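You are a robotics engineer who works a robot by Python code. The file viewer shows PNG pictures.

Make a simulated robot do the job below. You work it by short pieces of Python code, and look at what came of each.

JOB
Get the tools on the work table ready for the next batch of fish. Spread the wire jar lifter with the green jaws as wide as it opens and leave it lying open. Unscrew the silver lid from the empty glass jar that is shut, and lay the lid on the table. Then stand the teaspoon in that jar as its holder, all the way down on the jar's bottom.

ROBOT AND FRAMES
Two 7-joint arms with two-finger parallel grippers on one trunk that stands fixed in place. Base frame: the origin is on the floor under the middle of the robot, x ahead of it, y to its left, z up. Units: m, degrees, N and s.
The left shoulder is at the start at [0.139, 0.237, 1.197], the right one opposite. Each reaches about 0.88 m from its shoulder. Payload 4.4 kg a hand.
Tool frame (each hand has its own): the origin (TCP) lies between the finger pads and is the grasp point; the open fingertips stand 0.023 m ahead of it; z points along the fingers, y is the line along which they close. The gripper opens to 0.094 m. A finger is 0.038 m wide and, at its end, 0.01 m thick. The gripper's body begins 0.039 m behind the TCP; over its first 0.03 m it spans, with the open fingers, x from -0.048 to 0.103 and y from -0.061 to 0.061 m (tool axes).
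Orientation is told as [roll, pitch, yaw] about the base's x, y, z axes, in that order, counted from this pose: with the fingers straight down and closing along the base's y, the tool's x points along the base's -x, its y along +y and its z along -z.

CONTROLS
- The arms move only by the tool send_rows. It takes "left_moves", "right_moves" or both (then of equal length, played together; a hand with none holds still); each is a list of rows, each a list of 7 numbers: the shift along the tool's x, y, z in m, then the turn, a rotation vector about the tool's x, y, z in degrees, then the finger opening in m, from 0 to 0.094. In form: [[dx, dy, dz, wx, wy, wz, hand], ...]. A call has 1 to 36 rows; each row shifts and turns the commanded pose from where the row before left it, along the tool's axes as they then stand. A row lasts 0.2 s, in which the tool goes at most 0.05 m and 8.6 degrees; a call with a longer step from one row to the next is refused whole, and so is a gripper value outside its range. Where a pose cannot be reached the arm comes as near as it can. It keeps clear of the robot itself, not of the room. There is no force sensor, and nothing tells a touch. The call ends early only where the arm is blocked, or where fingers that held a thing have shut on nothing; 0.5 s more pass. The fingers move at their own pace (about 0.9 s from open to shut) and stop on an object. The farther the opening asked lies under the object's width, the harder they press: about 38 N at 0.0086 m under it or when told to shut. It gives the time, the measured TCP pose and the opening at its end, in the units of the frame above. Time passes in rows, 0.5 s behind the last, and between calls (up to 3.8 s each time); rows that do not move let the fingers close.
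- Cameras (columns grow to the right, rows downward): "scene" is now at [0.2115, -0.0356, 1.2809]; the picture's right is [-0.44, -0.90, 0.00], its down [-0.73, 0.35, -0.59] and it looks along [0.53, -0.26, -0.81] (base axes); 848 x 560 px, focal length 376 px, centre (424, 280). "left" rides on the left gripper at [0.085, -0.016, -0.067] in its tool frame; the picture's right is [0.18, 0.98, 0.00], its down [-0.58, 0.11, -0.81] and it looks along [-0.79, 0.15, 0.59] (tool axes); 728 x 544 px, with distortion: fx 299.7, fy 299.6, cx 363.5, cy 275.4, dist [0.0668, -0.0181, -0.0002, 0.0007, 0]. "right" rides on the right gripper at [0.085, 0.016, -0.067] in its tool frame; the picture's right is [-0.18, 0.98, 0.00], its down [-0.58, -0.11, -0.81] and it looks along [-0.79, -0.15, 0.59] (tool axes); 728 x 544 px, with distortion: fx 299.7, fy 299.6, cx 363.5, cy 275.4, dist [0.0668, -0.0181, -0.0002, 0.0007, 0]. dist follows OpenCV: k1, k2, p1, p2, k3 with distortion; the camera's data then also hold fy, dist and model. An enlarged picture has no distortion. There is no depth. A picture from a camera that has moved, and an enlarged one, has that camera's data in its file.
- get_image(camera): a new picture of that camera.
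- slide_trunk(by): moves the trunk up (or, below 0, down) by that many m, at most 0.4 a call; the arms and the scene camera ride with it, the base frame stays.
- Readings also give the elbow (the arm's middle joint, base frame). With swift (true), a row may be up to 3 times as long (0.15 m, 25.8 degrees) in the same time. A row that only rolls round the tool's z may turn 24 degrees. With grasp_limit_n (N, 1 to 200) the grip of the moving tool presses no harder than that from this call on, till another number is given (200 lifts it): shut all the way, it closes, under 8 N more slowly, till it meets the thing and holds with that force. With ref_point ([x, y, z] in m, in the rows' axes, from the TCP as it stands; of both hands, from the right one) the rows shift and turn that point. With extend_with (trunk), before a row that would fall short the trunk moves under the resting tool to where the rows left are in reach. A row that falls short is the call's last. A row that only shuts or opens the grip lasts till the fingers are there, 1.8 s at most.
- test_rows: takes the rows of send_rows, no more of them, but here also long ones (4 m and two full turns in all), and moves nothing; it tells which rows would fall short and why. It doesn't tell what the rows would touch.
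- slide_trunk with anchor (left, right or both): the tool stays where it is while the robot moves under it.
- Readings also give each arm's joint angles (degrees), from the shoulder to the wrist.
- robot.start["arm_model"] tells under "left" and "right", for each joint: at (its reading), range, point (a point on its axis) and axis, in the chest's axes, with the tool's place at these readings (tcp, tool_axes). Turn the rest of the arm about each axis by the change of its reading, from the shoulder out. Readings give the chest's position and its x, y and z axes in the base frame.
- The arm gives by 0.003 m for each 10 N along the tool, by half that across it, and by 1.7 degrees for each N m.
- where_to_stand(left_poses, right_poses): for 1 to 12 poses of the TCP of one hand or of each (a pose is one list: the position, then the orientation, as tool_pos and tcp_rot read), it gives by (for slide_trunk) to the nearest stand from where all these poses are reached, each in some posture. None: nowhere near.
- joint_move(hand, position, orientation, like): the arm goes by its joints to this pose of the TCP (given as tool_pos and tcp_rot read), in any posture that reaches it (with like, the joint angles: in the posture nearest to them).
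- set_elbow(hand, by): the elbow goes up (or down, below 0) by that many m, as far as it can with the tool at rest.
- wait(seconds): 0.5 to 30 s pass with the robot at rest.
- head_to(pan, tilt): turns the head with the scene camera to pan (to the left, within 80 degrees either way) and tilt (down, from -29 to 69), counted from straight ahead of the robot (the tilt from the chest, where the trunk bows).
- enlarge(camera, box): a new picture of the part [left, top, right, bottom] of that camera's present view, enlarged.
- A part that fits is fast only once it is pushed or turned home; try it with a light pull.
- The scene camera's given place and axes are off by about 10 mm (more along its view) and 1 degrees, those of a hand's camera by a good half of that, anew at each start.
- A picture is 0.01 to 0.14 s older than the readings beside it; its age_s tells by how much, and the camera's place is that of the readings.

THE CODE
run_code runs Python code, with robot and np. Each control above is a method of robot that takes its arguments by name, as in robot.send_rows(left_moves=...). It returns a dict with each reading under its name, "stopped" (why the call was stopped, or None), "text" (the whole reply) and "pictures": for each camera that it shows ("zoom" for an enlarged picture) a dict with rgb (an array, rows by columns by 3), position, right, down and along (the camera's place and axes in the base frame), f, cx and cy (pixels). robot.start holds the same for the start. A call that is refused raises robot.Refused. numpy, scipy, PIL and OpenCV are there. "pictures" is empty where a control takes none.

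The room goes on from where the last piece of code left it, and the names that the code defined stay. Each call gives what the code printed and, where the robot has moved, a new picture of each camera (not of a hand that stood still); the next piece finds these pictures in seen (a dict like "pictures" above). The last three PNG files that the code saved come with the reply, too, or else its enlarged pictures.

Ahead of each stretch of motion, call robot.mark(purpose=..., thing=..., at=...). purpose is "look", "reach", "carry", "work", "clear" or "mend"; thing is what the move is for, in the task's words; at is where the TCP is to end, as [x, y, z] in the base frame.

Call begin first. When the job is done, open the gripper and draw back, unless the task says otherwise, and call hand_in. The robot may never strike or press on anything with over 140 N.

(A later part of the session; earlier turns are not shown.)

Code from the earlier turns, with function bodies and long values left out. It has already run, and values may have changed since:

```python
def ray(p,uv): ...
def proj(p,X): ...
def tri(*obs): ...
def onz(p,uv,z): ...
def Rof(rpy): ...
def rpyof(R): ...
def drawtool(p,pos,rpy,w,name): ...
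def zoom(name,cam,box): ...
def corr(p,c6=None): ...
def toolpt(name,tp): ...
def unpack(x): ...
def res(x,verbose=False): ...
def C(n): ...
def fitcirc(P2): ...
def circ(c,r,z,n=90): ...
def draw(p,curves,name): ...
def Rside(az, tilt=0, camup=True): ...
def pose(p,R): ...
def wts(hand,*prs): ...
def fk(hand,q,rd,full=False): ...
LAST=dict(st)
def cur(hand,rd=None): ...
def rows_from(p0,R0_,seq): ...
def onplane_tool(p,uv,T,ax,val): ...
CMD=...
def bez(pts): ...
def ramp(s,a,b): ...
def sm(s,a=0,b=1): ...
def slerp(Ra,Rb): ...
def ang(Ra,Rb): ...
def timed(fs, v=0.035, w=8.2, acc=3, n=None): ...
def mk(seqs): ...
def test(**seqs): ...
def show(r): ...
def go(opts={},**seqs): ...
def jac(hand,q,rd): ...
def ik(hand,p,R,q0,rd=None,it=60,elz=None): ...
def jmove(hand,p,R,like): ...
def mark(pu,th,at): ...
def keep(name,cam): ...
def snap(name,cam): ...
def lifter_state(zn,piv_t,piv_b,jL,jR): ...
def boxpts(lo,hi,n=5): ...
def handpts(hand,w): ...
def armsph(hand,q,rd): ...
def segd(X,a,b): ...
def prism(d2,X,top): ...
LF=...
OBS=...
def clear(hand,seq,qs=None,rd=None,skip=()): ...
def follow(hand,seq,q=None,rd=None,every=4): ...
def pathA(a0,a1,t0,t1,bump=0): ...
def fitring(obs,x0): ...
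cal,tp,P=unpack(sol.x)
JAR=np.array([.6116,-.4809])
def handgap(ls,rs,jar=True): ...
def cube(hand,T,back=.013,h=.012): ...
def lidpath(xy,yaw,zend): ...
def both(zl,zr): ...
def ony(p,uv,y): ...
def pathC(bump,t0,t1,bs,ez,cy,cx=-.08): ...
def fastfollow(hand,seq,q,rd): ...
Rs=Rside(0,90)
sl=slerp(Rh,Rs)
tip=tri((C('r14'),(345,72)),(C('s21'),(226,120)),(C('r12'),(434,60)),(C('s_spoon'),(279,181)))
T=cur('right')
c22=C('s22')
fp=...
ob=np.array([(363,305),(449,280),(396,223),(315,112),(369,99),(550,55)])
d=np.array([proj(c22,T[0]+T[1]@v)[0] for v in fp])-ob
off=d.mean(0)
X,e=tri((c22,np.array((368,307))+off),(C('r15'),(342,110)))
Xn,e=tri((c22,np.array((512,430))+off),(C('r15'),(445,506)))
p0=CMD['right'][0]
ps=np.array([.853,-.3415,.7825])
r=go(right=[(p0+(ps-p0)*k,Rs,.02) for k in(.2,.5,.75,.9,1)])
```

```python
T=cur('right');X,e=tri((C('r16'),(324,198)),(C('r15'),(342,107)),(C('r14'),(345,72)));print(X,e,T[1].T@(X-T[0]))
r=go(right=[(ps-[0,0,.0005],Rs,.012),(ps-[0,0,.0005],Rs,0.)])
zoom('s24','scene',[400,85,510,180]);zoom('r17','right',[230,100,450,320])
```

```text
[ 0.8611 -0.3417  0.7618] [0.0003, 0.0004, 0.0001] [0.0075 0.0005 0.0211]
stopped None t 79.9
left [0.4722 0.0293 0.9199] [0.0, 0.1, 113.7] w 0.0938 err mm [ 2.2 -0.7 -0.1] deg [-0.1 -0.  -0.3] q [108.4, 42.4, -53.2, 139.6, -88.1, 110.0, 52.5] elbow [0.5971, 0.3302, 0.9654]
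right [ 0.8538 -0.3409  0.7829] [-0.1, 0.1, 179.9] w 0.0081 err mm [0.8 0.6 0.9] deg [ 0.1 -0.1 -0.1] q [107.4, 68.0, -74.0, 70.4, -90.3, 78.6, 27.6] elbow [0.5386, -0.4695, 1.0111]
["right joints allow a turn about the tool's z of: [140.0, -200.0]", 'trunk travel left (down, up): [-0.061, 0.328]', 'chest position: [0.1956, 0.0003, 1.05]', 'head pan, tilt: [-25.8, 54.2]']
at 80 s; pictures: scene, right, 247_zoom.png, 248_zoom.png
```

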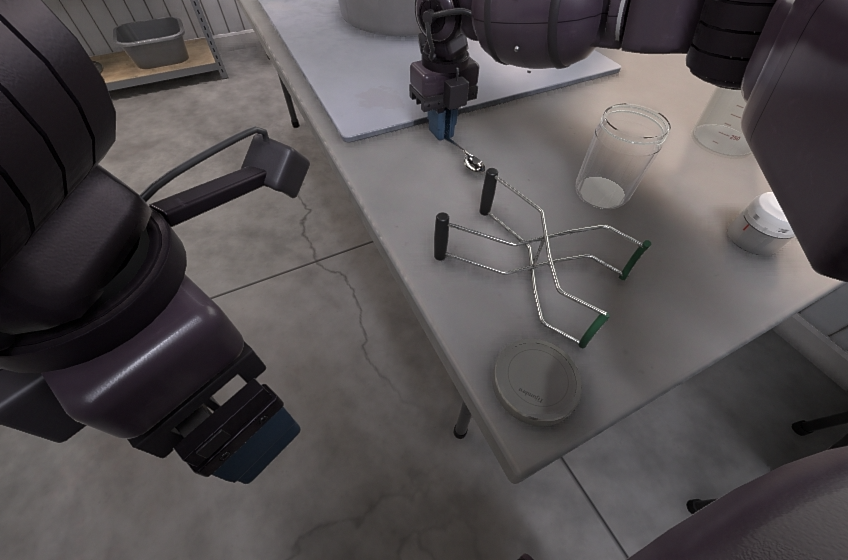

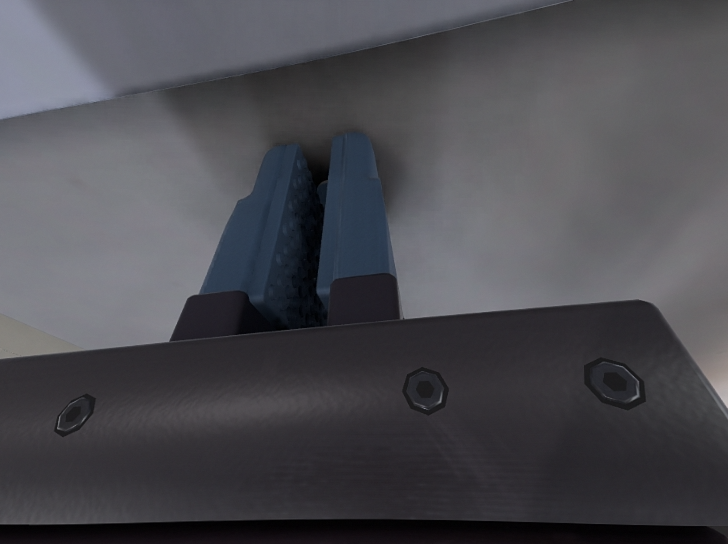

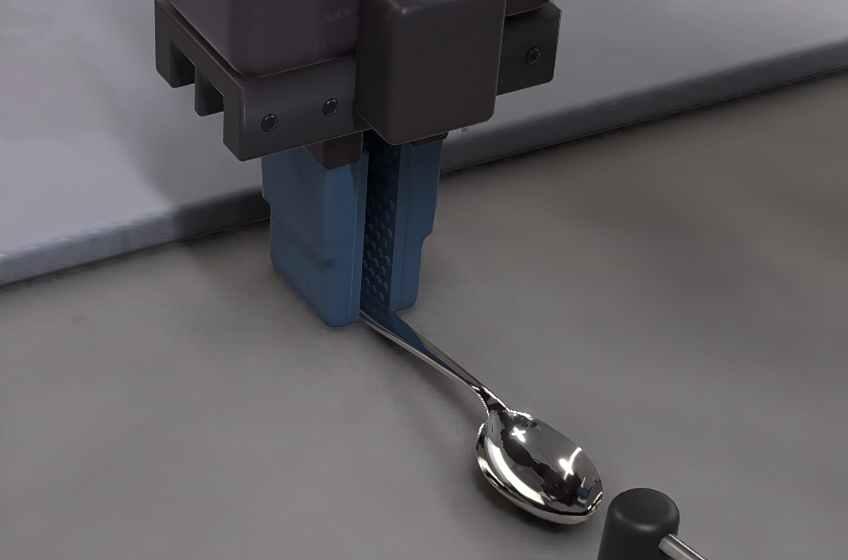

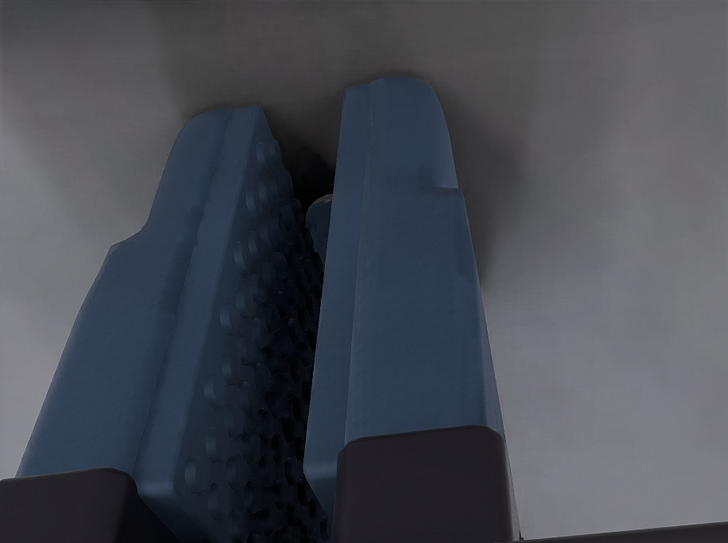

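```python
TZ=.7605
zoom('s25','scene',[560,90,690,220])
SP=np.array([[.007,0,.021],[-.02,0,.02],[-.05,0,.016],[-.0865,0,.0115],[-.11,.014,.012],[-.11,-.014,.012],[-.11,0,.023],[-.125,.009,.012],[-.125,-.009,.012],[-.132,0,.012]])
pS=CMD['right'][0]
def ins_pose(az,tau,zb,offs):
    R=Rside(az,tau);b=np.r_[JAR+offs*np.array([np.cos(np.radians(az)),np.sin(np.radians(az))]),zb]
    return b-R@SP[-1],R
def carry(az,tau=17):
    ph,Rh_=ins_pose(az,tau,.897,-.008)
    B=bez([pS,pS+[0,0,.16],ph+[.07,.03,.02],ph])
    return lambda s:(B(s),Rside(az*sm(s,.12,.9),90+(tau-90)*sm(s,.15,.95)),0.)
for az in(15,30,45,60):
    s_,=timed([carry(az)],v=.03);ex=[(*ins_pose(az,17,z,-.012),0.) for z in(.86,.82,.79,.765)]
    print(az);test(right=s_+ex);qs=follow('right',s_+ex,every=5);clear('right',(s_+ex)[1:],qs[1:])
    print({n:round(min(f(SP@R.T+p).min() for p,R,w in s_[2:]),3) for n,f in OBS.items()})
```

```text
15
test {'right': 21} every row is in reach
0 [108.  68. -74.  71. -90.  79.  28.] elbow [ 0.5367 -0.4705  1.0166]
5 [113.  82. -70.  87. -89.  82.  30.] elbow [ 0.4847 -0.5234  1.0765]
10 [107. 112. -66. 116. -98.  44.  32.] elbow [ 0.3179 -0.5915  1.1421]
15 [ 118.  136.  -91.  129. -128.    3.   50.] elbow [ 0.1595 -0.5837  1.1591]
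20 [ 158.  142. -139.  125. -147.    5.   44.] elbow [ 0.1496 -0.5945  1.0295]
{'table': (0.0265, 0), 'jar': (-0.0092, 19), 'jar/arm': (0.0755, 0), 'board': (0.0195, 0)}
{'table': np.float64(0.054), 'lifter': np.float64(0.066), 'jar': np.float64(0.018), 'timer': np.float64(0.173), 'jug': np.float64(0.19), 'vinegar': np.float64(0.351), 'board': np.float64(0.053)}
30
test {'right': 21} every row is in reach
0 [108.  68. -74.  71. -90.  79.  28.] elbow [ 0.5367 -0.4706  1.0167]
5 [113.  83. -69.  88. -89.  82.  28.] elbow [ 0.4812 -0.5261  1.078 ]
10 [105. 113. -66. 114. -85.  40.  13.] elbow [ 0.3142 -0.5918  1.1435]
15 [ 140.  137. -105.  122.  -33.   20.  -55.] elbow [ 0.1603 -0.5962  1.1026]
20 [ 161.  141. -139.  119.  -31.   17.  -76.] elbow [ 0.1557 -0.5951  1.0223]
{'table': (0.0272, 0), 'jar': (-0.0092, 19), 'jar/arm': (0.0759, 0), 'timer/arm': (0.0664, 19), 'board': (0.0201, 0)}
{'table': np.float64(0.055), 'lifter': np.float64(0.066), 'jar': np.float64(0.018), 'timer': np.float64(0.173), 'jug': np.float64(0.191), 'vinegar': np.float64(0.353), 'board': np.float64(0.054)}
45
test {'right': 22} every row is in reach
0 [108.  68. -74.  71. -90.  79.  28.] elbow [ 0.5367 -0.4705  1.0166]
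5 [113.  82. -69.  88. -89.  82.  26.] elbow [ 0.4837 -0.5242  1.0765]
10 [105. 109. -65. 110. -77.  46.   0.] elbow [ 0.3337 -0.5898  1.1349]
15 [128. 130. -98. 114.  -7.  34. -81.] elbow [ 0.2004 -0.5979  1.1345]
20 [ 140.  131. -124.  114.    3.   34. -106.] elbow [ 0.1931 -0.6026  1.1007]
21 [ 143.  130. -131.  113.    6.   33. -111.] elbow [ 0.2012 -0.6043  1.0932]
{'table': (0.0266, 0), 'jar': (-0.0092, 20), 'jar/arm': (0.0756, 0), 'timer/arm': (0.067, 20), 'board': (0.0196, 0)}
{'table': np.float64(0.054), 'lifter': np.float64(0.066), 'jar': np.float64(0.018), 'timer': np.float64(0.173), 'jug': np.float64(0.193), 'vinegar': np.float64(0.354), 'board': np.float64(0.053)}
60
test {'right': 22} every row is in reach
0 [108.  68. -74.  71. -90.  80.  28.] elbow [ 0.5367 -0.4706  1.0168]
5 [113.  84. -69.  89. -88.  81.  22.] elbow [ 0.4759 -0.5301  1.0796]
10 [104. 109. -64. 107. -67.  47. -16.] elbow [ 0.3345 -0.5897  1.1341]
15 [114. 125. -88. 107.   2.  51. -93.] elbow [ 0.2324 -0.5949  1.1557]
20 [ 115.  123. -107.  107.   13.   51. -117.] elbow [ 0.2422 -0.5988  1.1426]
21 [ 115.  121. -110.  106.   15.   51. -122.] elbow [ 0.255  -0.5999  1.1379]
{'table': (0.0282, 0), 'jar': (-0.0092, 20), 'jar/arm': (0.0764, 0), 'timer/arm': (0.0736, 20), 'jug/arm': (0.0647, 20), 'board': (0.0209, 0)}
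{'table': np.float64(0.057), 'lifter': np.float64(0.065), 'jar': np.float64(0.018), 'timer': np.float64(0.173), 'jug': np.float64(0.195), 'vinegar': np.float64(0.355), 'board': np.float64(0.056)}
at 80 s; pictures: scene, 250_zoom.png
```

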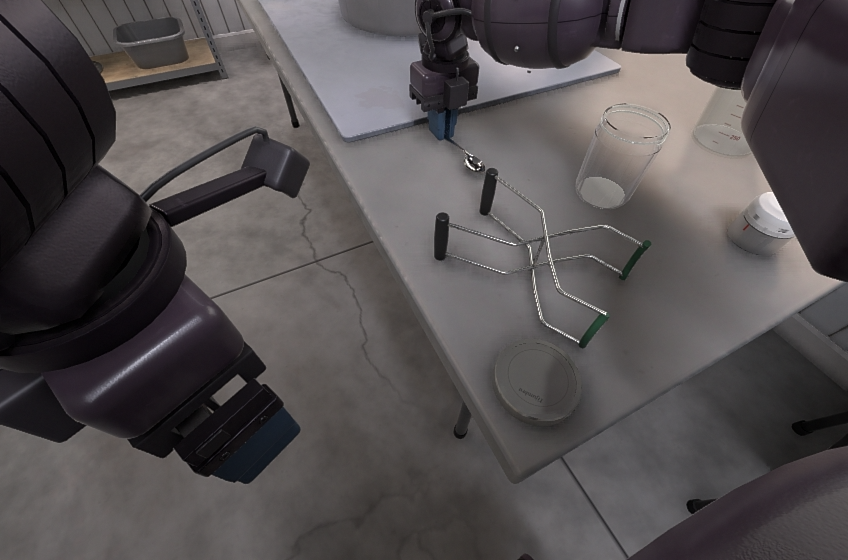

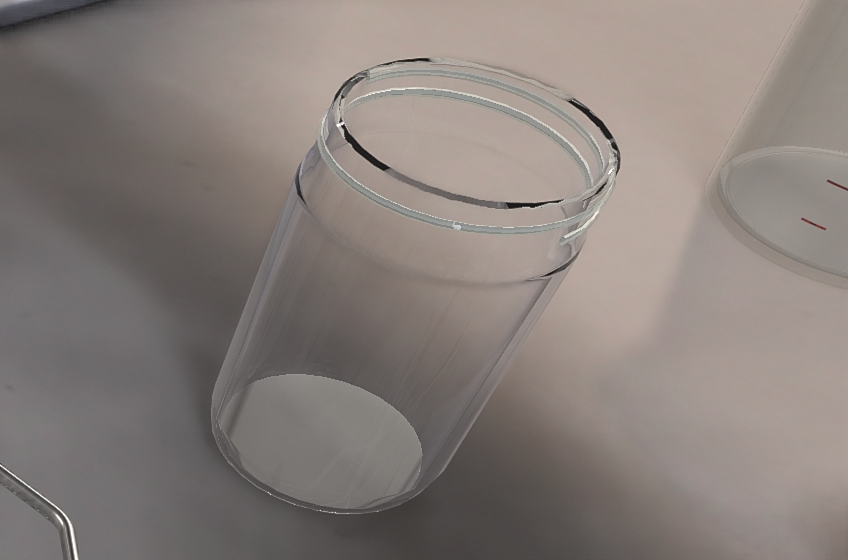

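```python
rim25=[(334,105),(360,75),(420,60),(490,67),(570,97),(615,140),(612,175),(570,200),(510,205),(440,192),(380,166),(343,130)]
rim20=[(303,140),(320,110),(360,91),(420,85),(480,99),(535,140),(500,229),(440,237),(380,225),(325,192)]
print(fitring([('s25',rim25),('s20',rim20)],[.61,-.48,.878,.038]))
for z in(.874,.876,.878): print(z,fitcirc([onz(C('s25'),uv,z) for uv in rim25]))
s_,=timed([carry(55)],v=.025,w=6,acc=4)
t=test(right=s_);qs=follow('right',s_,every=50);clear('right',s_[2:],qs[2:])
if t.startswith('every'):
    mark('carry','teaspoon into the glass jar',ins_pose(55,17,.765,-.016)[0])
    r=go(right=s_)
    zoom('s26','scene',[540,0,760,215])
```

```text
(array([ 0.6149, -0.4843,  0.8752,  0.0389]), np.float64(0.0004560291069414704))
0.874 (array([ 0.6159, -0.4865]), np.float64(0.03914011642289954), np.float64(0.0003152659902525963))
0.876 (array([ 0.6137, -0.4831]), np.float64(0.03883148403426681), np.float64(0.00031278001666546683))
0.878 (array([ 0.6115, -0.4796]), np.float64(0.038522851645653805), np.float64(0.0003102940430783575))
test {'right': 24} every row is in reach
0 [108.  68. -74.  71. -90.  79.  27.] elbow [ 0.537 -0.47   1.015]
23 [120. 131. -94. 111.   2.  48. -94.] elbow [ 0.1951 -0.593   1.1508]
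{'table': (0.0344, 0), 'jar/arm': (0.0795, 0), 'board': (0.0262, 0)}
stopped None t 85.2
left [0.4724 0.0292 0.9199] [0.1, 0.1, 113.7] w 0.0938 err mm [ 2.4 -0.8 -0.1] deg [-0.1  0.1 -0.3] q [108.3, 42.4, -53.3, 139.6, -88.2, 110.0, 52.4] elbow [0.6001, 0.33, 0.9639]
right [ 0.6233 -0.464   1.0285] [0.5, 72.9, -124.4] w 0.0081 err mm [0.7 1.2 1.8] deg [-0.2 -0.1  0.1] q [119.3, 130.7, -93.6, 111.4, 2.2, 47.7, -93.9] elbow [0.1972, -0.5922, 1.1527]
["right joints allow a turn about the tool's z of: [300.0, -100.0]", 'trunk travel left (down, up): [-0.061, 0.328]', 'chest position: [0.1955, 0.0002, 1.0505]', 'head pan, tilt: [-25.8, 54.2]']
at 85 s; pictures: scene, right, 258_zoom.png
```

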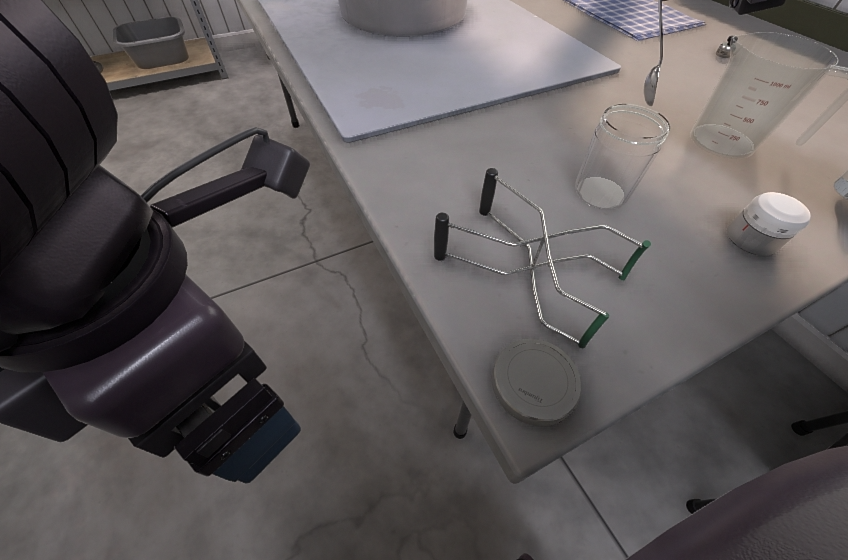

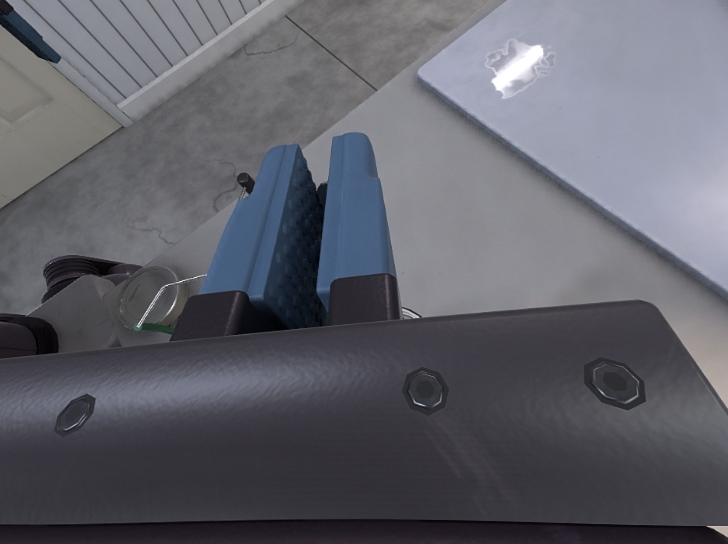

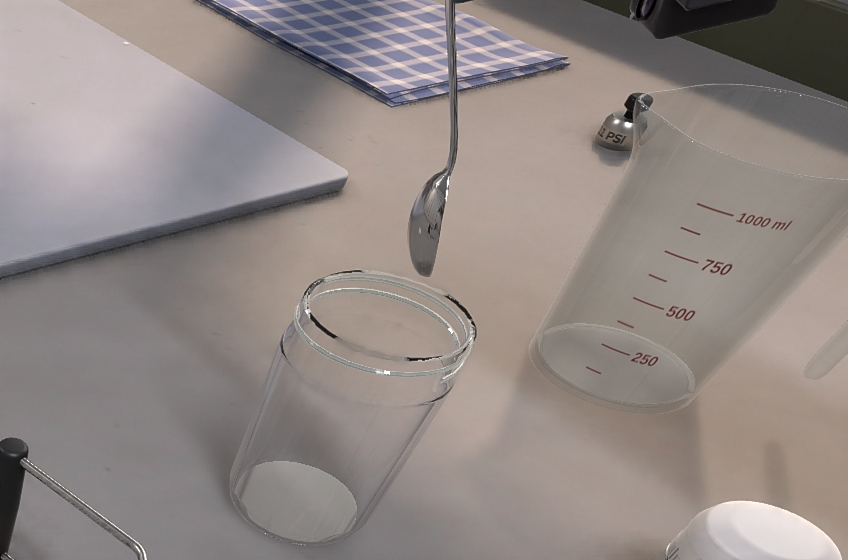

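```python
T=cur('right');JAR=np.array([.6125,-.4813])
print('bowl tip',onplane_tool(C('s26'),(427,276),T,1,0),'neck',onplane_tool(C('s26'),(447,172),T,1,0))
draw(C('s26'),[SP@T[1].T+T[0],circ(JAR,.0385,.877),circ(JAR,.034,.7645),handpts('right',.008)@T[1].T+T[0]],'a.png')
bot=[(238,400),(260,380),(300,374),(350,383),(400,412),(422,450)]
for z in(.762,.765,.768): print(z,fitcirc([onz(C('s25'),uv,z) for uv in bot]))
def dense(w):
    return np.vstack([boxpts((-.019,-w/2-.0105,0),(.019,w/2+.0105,.023),21),boxpts((-.02,-w/2-.015,-.04),(.02,w/2+.015,0),31),boxpts((-.027,-.047,-.1),(.027,.047,-.039),41),boxpts((-.049,-.016,-.095),(-.027,.016,-.05),15)])
def wallgap(X):
    rr=np.linalg.norm(X[:,:2]-JAR,axis=1);return prism(np.abs(rr-.038)-.003,X,.877).min()
for tau in(10,12,14,17):
    for o in(-.016,-.019,-.022):
        print(tau,o,[round(wallgap(dense(.016)@R.T+p),4) for p,R in(ins_pose(55,tau,z,o) for z in(.768,.765,.762))])
```

```text
bowl tip [-0.1346  0.      0.0114] neck [-0.0882  0.      0.0109]
0.762 (array([ 0.6158, -0.487 ]), np.float64(0.03172805680528736), np.float64(0.00030247529437286947))
0.765 (array([ 0.6136, -0.4834]), np.float64(0.031467731744295256), np.float64(0.00029999351933251295))
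0.768 (array([ 0.6113, -0.4797]), np.float64(0.031207406683296187), np.float64(0.00029751174429218))
10 -0.016 [np.float64(0.0064), np.float64(0.0035), np.float64(0.0006)]
10 -0.019 [np.float64(0.0059), np.float64(0.003), np.float64(0.0002)]
10 -0.022 [np.float64(0.0054), np.float64(0.0025), np.float64(-0.0003)]
12 -0.016 [np.float64(0.0053), np.float64(0.0033), np.float64(0.0017)]
12 -0.019 [np.float64(0.0068), np.float64(0.0039), np.float64(0.0011)]
12 -0.022 [np.float64(0.0062), np.float64(0.0033), np.float64(0.0004)]
14 -0.016 [np.float64(0.0052), np.float64(0.0022), np.float64(-0.0008)]
14 -0.019 [np.float64(0.0056), np.float64(0.003), np.float64(0.0018)]
14 -0.022 [np.float64(0.0071), np.float64(0.0043), np.float64(0.0015)]
17 -0.016 [np.float64(0.0009), np.float64(0.0001), np.float64(-0.0005)]
17 -0.019 [np.float64(0.0032), np.float64(0.0025), np.float64(0.0003)]
17 -0.022 [np.float64(0.0055), np.float64(0.0033), np.float64(0.0003)]
at 85 s; pictures: a.png
```

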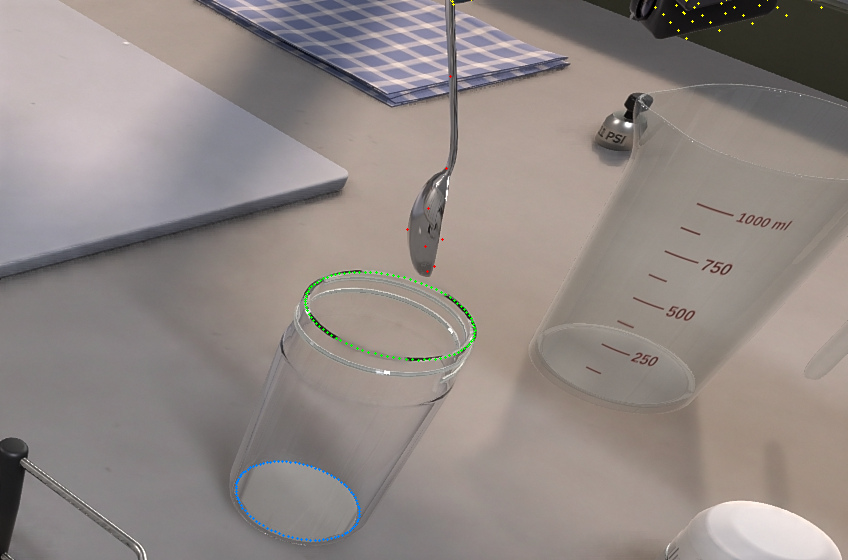

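```python
p0,Rq,_=CMD['right'];pe,Re=ins_pose(55,13.5,.771,-.020);pe=pe-[.0006,.001,0];sl=slerp(Rq,Re)
s_,=timed([lambda s:(p0+(pe-p0)*s,sl(s),0.)],v=.018,acc=4)
t=test(right=s_);qs=follow('right',s_,every=50);clear('right',s_,qs,skip=('jar',))
if t.startswith('every'):
    mark('carry','teaspoon into the glass jar',pe-[0,0,.004])
    r=go(right=s_)
    zoom('s27','scene',[550,70,720,220]);T=cur('right')
    print('bowl tip',T[0]+T[1]@[-.134,0,.0114],'gap',wallgap(dense(.008)@T[1].T+T[0]))
```

```text
test {'right': 11} every row is in reach
0 [119. 131. -95. 111.   3.  48. -95.] elbow [ 0.1959 -0.5932  1.1514]
10 [ 124.  124. -119.  107.   18.   50. -123.] elbow [ 0.2303 -0.6018  1.1293]
{'timer/arm': (0.0667, 10), 'jug/arm': (0.0625, 10)}
stopped None t 88.0
left [0.4723 0.0292 0.9199] [0.0, 0.1, 113.7] w 0.0938 err mm [ 2.3 -0.8 -0.1] deg [-0.1 -0.  -0.3] q [108.3, 42.4, -53.3, 139.6, -88.2, 110.0, 52.4] elbow [0.6001, 0.33, 0.9639]
right [ 0.6124 -0.4825  0.9022] [0.8, 76.5, -124.2] w 0.0081 err mm [1.  0.5 0. ] deg [-0.1 -0.2  0. ] q [125.0, 124.5, -119.7, 106.8, 17.4, 50.2, -123.1] elbow [0.2331, -0.6025, 1.127]
["right joints allow a turn about the tool's z of: [310.0, -80.0]", 'trunk travel left (down, up): [-0.061, 0.328]', 'chest position: [0.1955, 0.0002, 1.0504]', 'head pan, tilt: [-25.8, 54.2]']
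bowl tip [ 0.6012 -0.4993  0.7692] gap 0.009112156331430664
at 88 s; pictures: scene, right, 262_zoom.png
```

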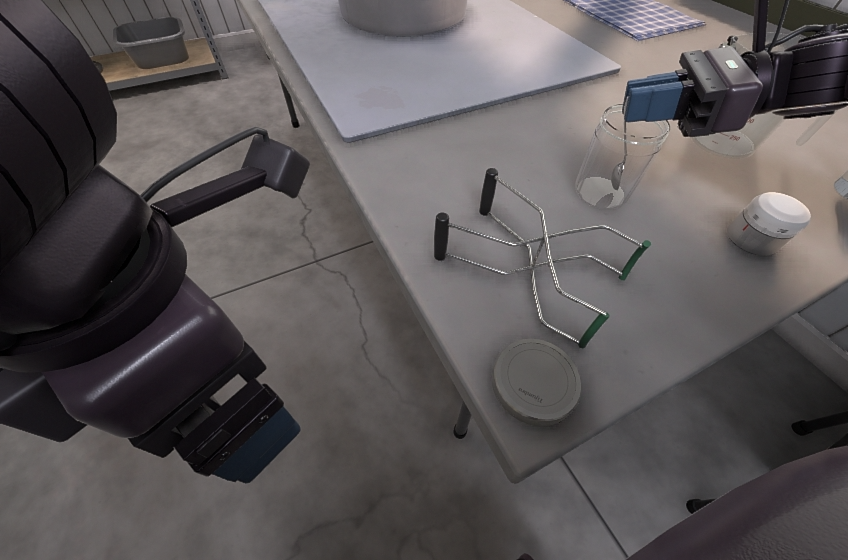

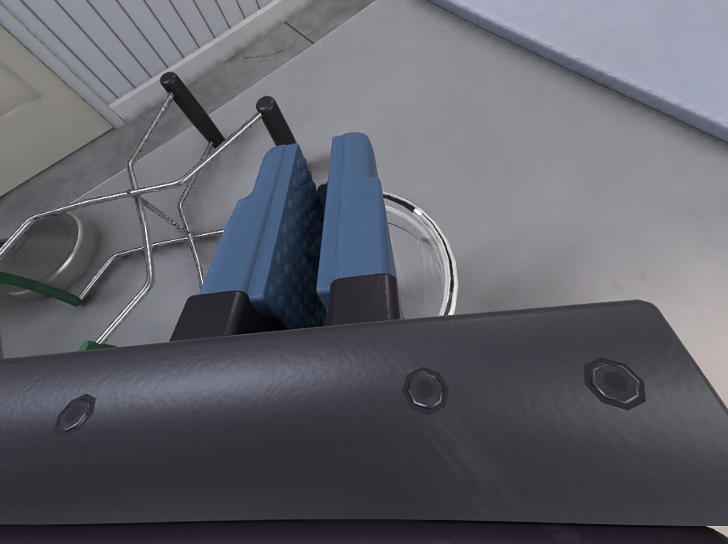

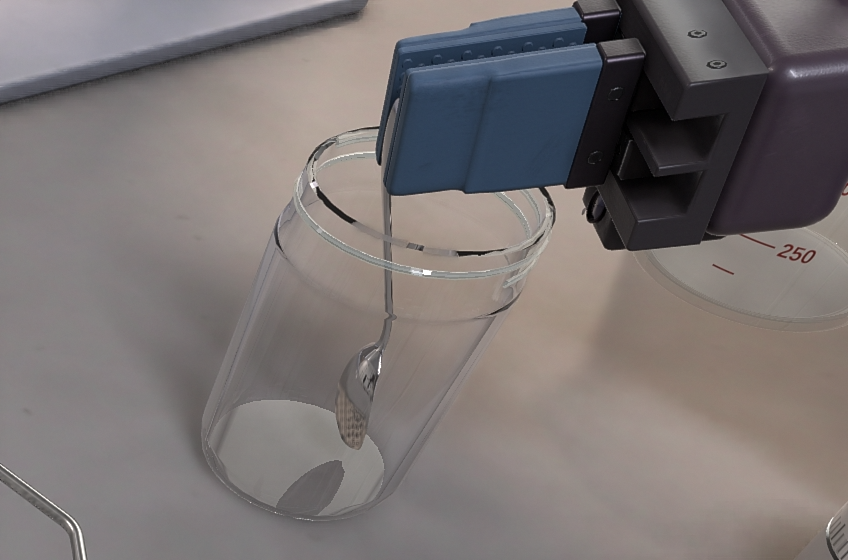

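```python
p0=CMD['right'][0];pe2=p0+[.0004,.001,-.005]
r=go(right=[(p0+(pe2-p0)*k,Re,0.) for k in(.45,.8,1)])
zoom('s28','scene',[550,70,720,220]);T=cur('right')
print('bowl tip',T[0]+T[1]@[-.134,0,.0114],'gap',wallgap(dense(.018)@T[1].T+T[0]))
```

```text
stopped None t 88.8
left [0.4723 0.0293 0.9199] [0.0, 0.1, 113.7] w 0.0938 err mm [ 2.3 -0.7 -0.1] deg [-0.1 -0.  -0.3] q [108.3, 42.4, -53.3, 139.6, -88.2, 110.0, 52.4] elbow [0.6001, 0.33, 0.9639]
right [ 0.6125 -0.4808  0.8973] [0.8, 76.8, -124.1] w 0.0081 err mm [0.7 1.2 0.1] deg [ 0.1 -0.3  0.1] q [125.1, 124.1, -120.5, 106.8, 18.1, 50.2, -124.2] elbow [0.2335, -0.6033, 1.127]
["right joints allow a turn about the tool's z of: [310.0, -70.0]", 'trunk travel left (down, up): [-0.061, 0.328]', 'chest position: [0.1955, 0.0002, 1.0504]', 'head pan, tilt: [-25.8, 54.2]']
bowl tip [ 0.6017 -0.497   0.7642] gap 0.003992740585645349
at 89 s; pictures: scene, right, 265_zoom.png
```

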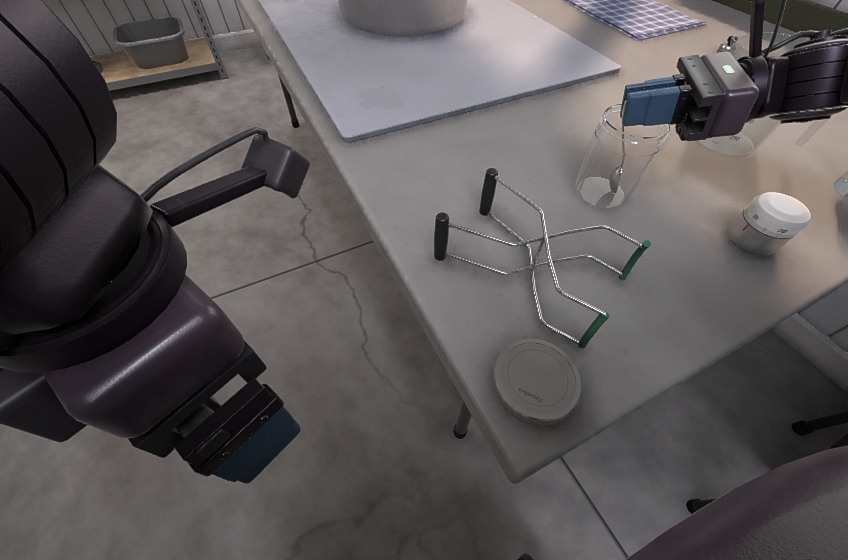

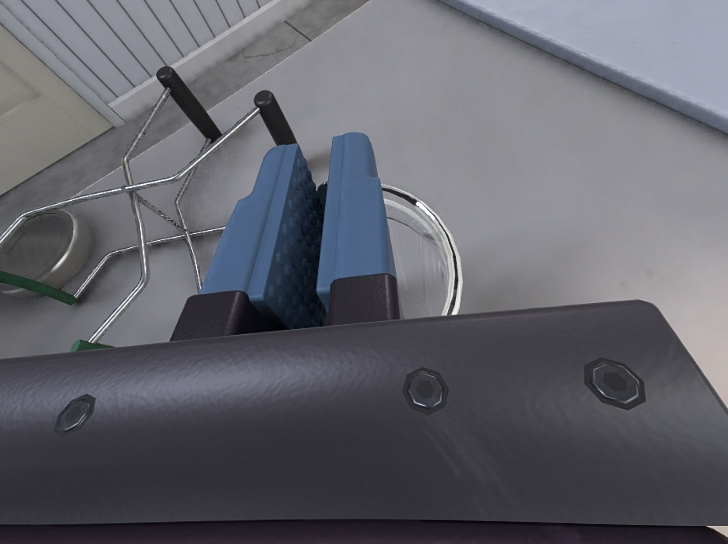

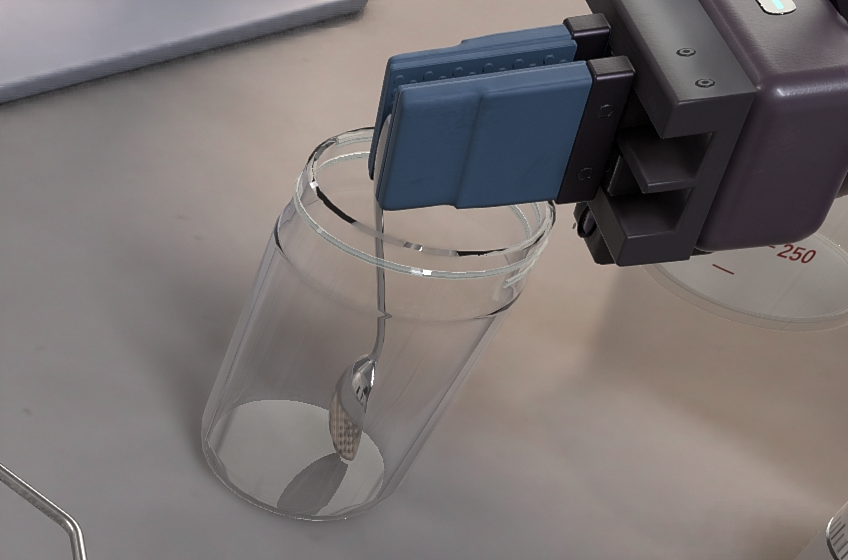

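```python
p0=CMD['right'][0];bk=-np.array([np.cos(np.radians(55)),np.sin(np.radians(55)),0])
e=p0+.035*bk+[0,0,.125]
mark('clear','teaspoon',e)
r=go(right=[(p0,Re,.019),(p0,Re,.019)])
zoom('s29','scene',[550,70,720,220])
B=bez([p0,p0+.012*bk+[0,0,.04],e])
s_,=timed([lambda s:(B(s),Re,.019+.061*ramp(s,.55,.95))],v=.025)
t=test(right=s_);qs=follow('right',s_,every=50);clear('right',s_,qs,skip=('jar',));print([round(wallgap(dense(w)@R.T+p),4) for p,R,w in s_])
if t.startswith('every') and LAST['right_width']>.016:
    r=go(right=s_)
    zoom('s30','scene',[550,70,720,220])
```

```text
stopped None t 89.8
left [0.4724 0.0292 0.9199] [0.1, 0.1, 113.7] w 0.0938 err mm [ 2.4 -0.8 -0.1] deg [-0.1  0.1 -0.3] q [108.3, 42.4, -53.3, 139.6, -88.2, 110.0, 52.4] elbow [0.6001, 0.33, 0.9639]
right [ 0.6126 -0.4807  0.8973] [0.7, 76.6, -124.1] w 0.0193 err mm [0.8 1.3 0.1] deg [-0.  -0.2  0.2] q [125.1, 124.1, -120.5, 106.8, 18.1, 50.2, -124.2] elbow [0.2335, -0.6033, 1.127]
["right joints allow a turn about the tool's z of: [310.0, -70.0]", 'trunk travel left (down, up): [-0.061, 0.328]', 'chest position: [0.1956, 0.0002, 1.0504]', 'head pan, tilt: [-25.8, 54.2]']
test {'right': 8} every row is in reach
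0 [ 125.  125. -119.  107.   17.   50. -122.] elbow [ 0.2279 -0.6017  1.1288]
7 [ 121.  135.  -99.  107.    7.   56. -100.] elbow [ 0.1696 -0.5893  1.1487]
{'timer/arm': (0.0684, 0), 'jug/arm': (0.0632, 0)}
[np.float64(0.0104), np.float64(0.0209), np.float64(0.0405), np.float64(0.0599), np.float64(0.0796), np.float64(0.1004), np.float64(0.1143), np.float64(0.1213)]
stopped None t 91.9
left [0.4724 0.0292 0.9198] [0.1, 0.1, 113.7] w 0.0938 err mm [ 2.4 -0.8 -0.2] deg [-0.1  0.1 -0.3] q [108.3, 42.4, -53.3, 139.6, -88.2, 110.0, 52.3] elbow [0.6001, 0.33, 0.9639]
right [ 0.5908 -0.5102  1.0229] [0.7, 76.4, -124.3] w 0.0801 err mm [-0.9  0.5  0.7] deg [-0.2 -0.1  0. ] q [120.6, 134.7, -99.1, 107.3, 6.8, 56.3, -100.6] elbow [0.1694, -0.5882, 1.1478]
["right joints allow a turn about the tool's z of: [310.0, -100.0]", 'trunk travel left (down, up): [-0.061, 0.328]', 'chest position: [0.1955, 0.0002, 1.0505]', 'head pan, tilt: [-25.8, 54.2]']
at 92 s; pictures: scene, right, 268_zoom.png, 271_zoom.png
```

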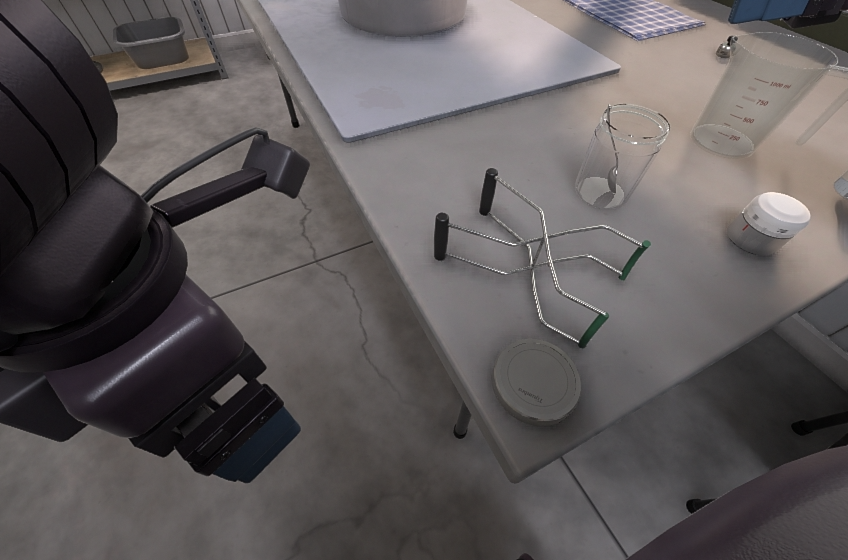

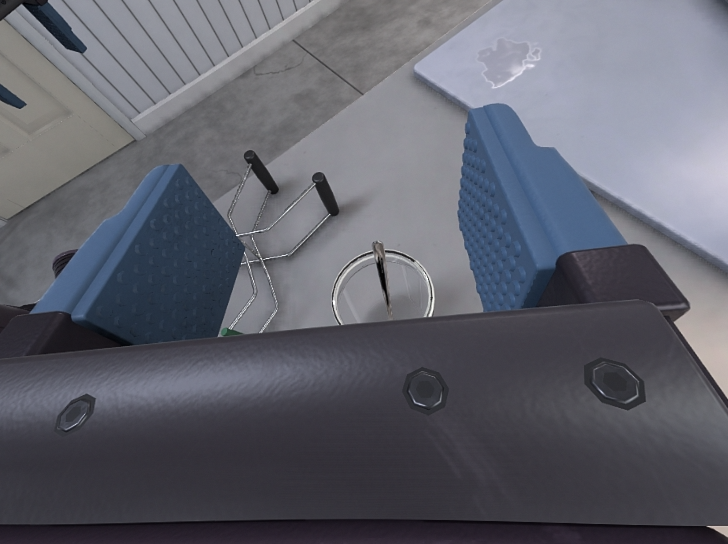

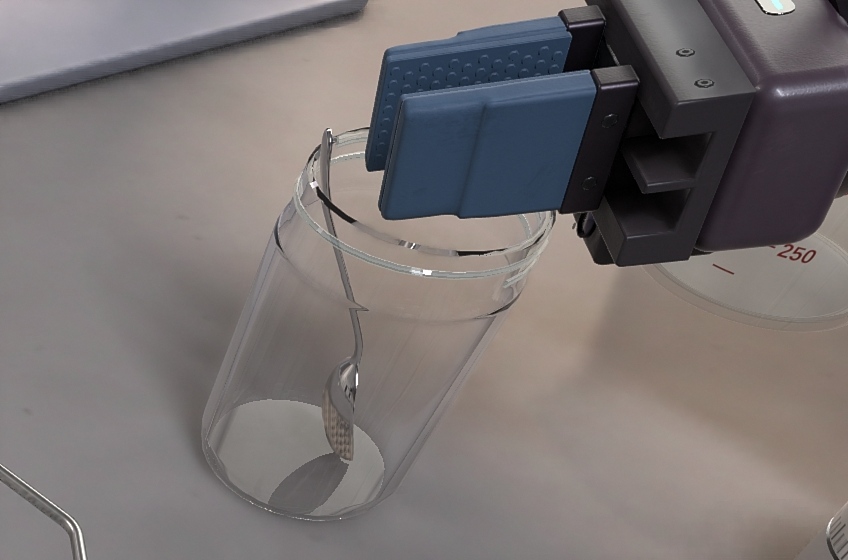

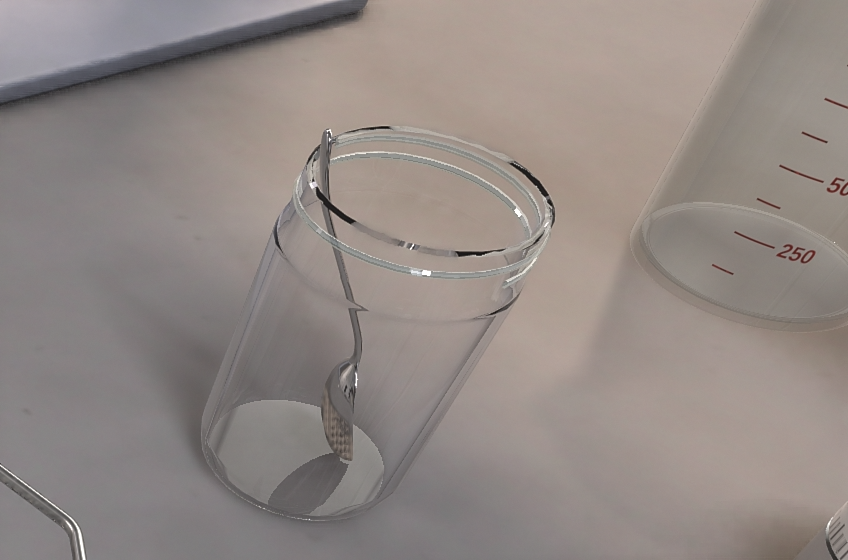

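```python
zoom('s31','scene',[410,150,720,440]);zoom('s32','scene',[640,20,848,270])
cs=[np.array([np.r_[pl[i]*(1-k)+pl[i+1]*k,.826] for pl in LF for i in range(3) for k in np.linspace(0,1,8)])]
draw(C('s31'),cs,'a.png')
draw(C('s32'),[circ([.456,-.603],.033,.805),circ([.624,-.765],.049,.761),np.array([P['red']])],'b.png')
```

```text
at 92 s; pictures: a.png, b.png
```

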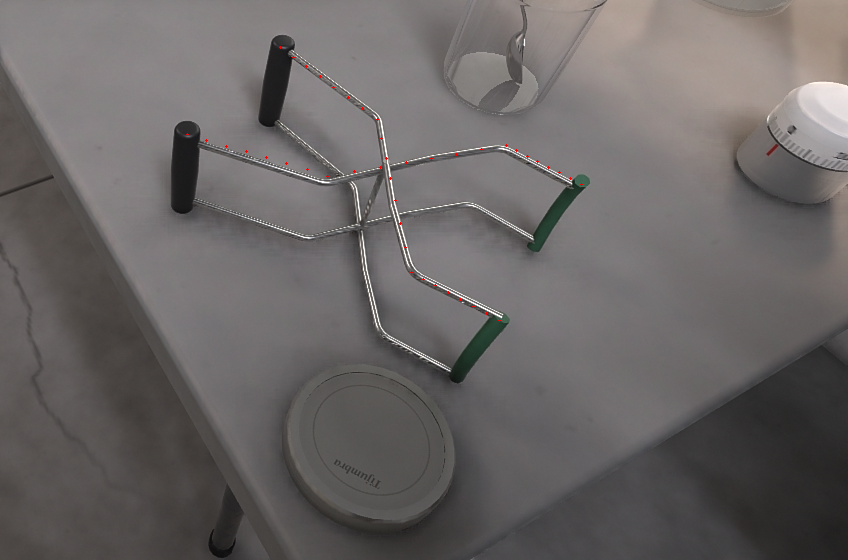

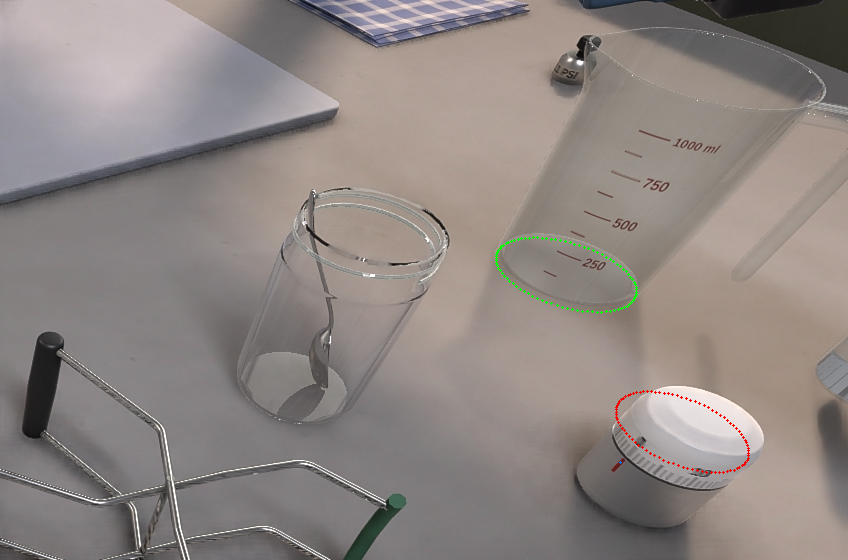

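Request:
hand_in()

```text
Handed in.
```

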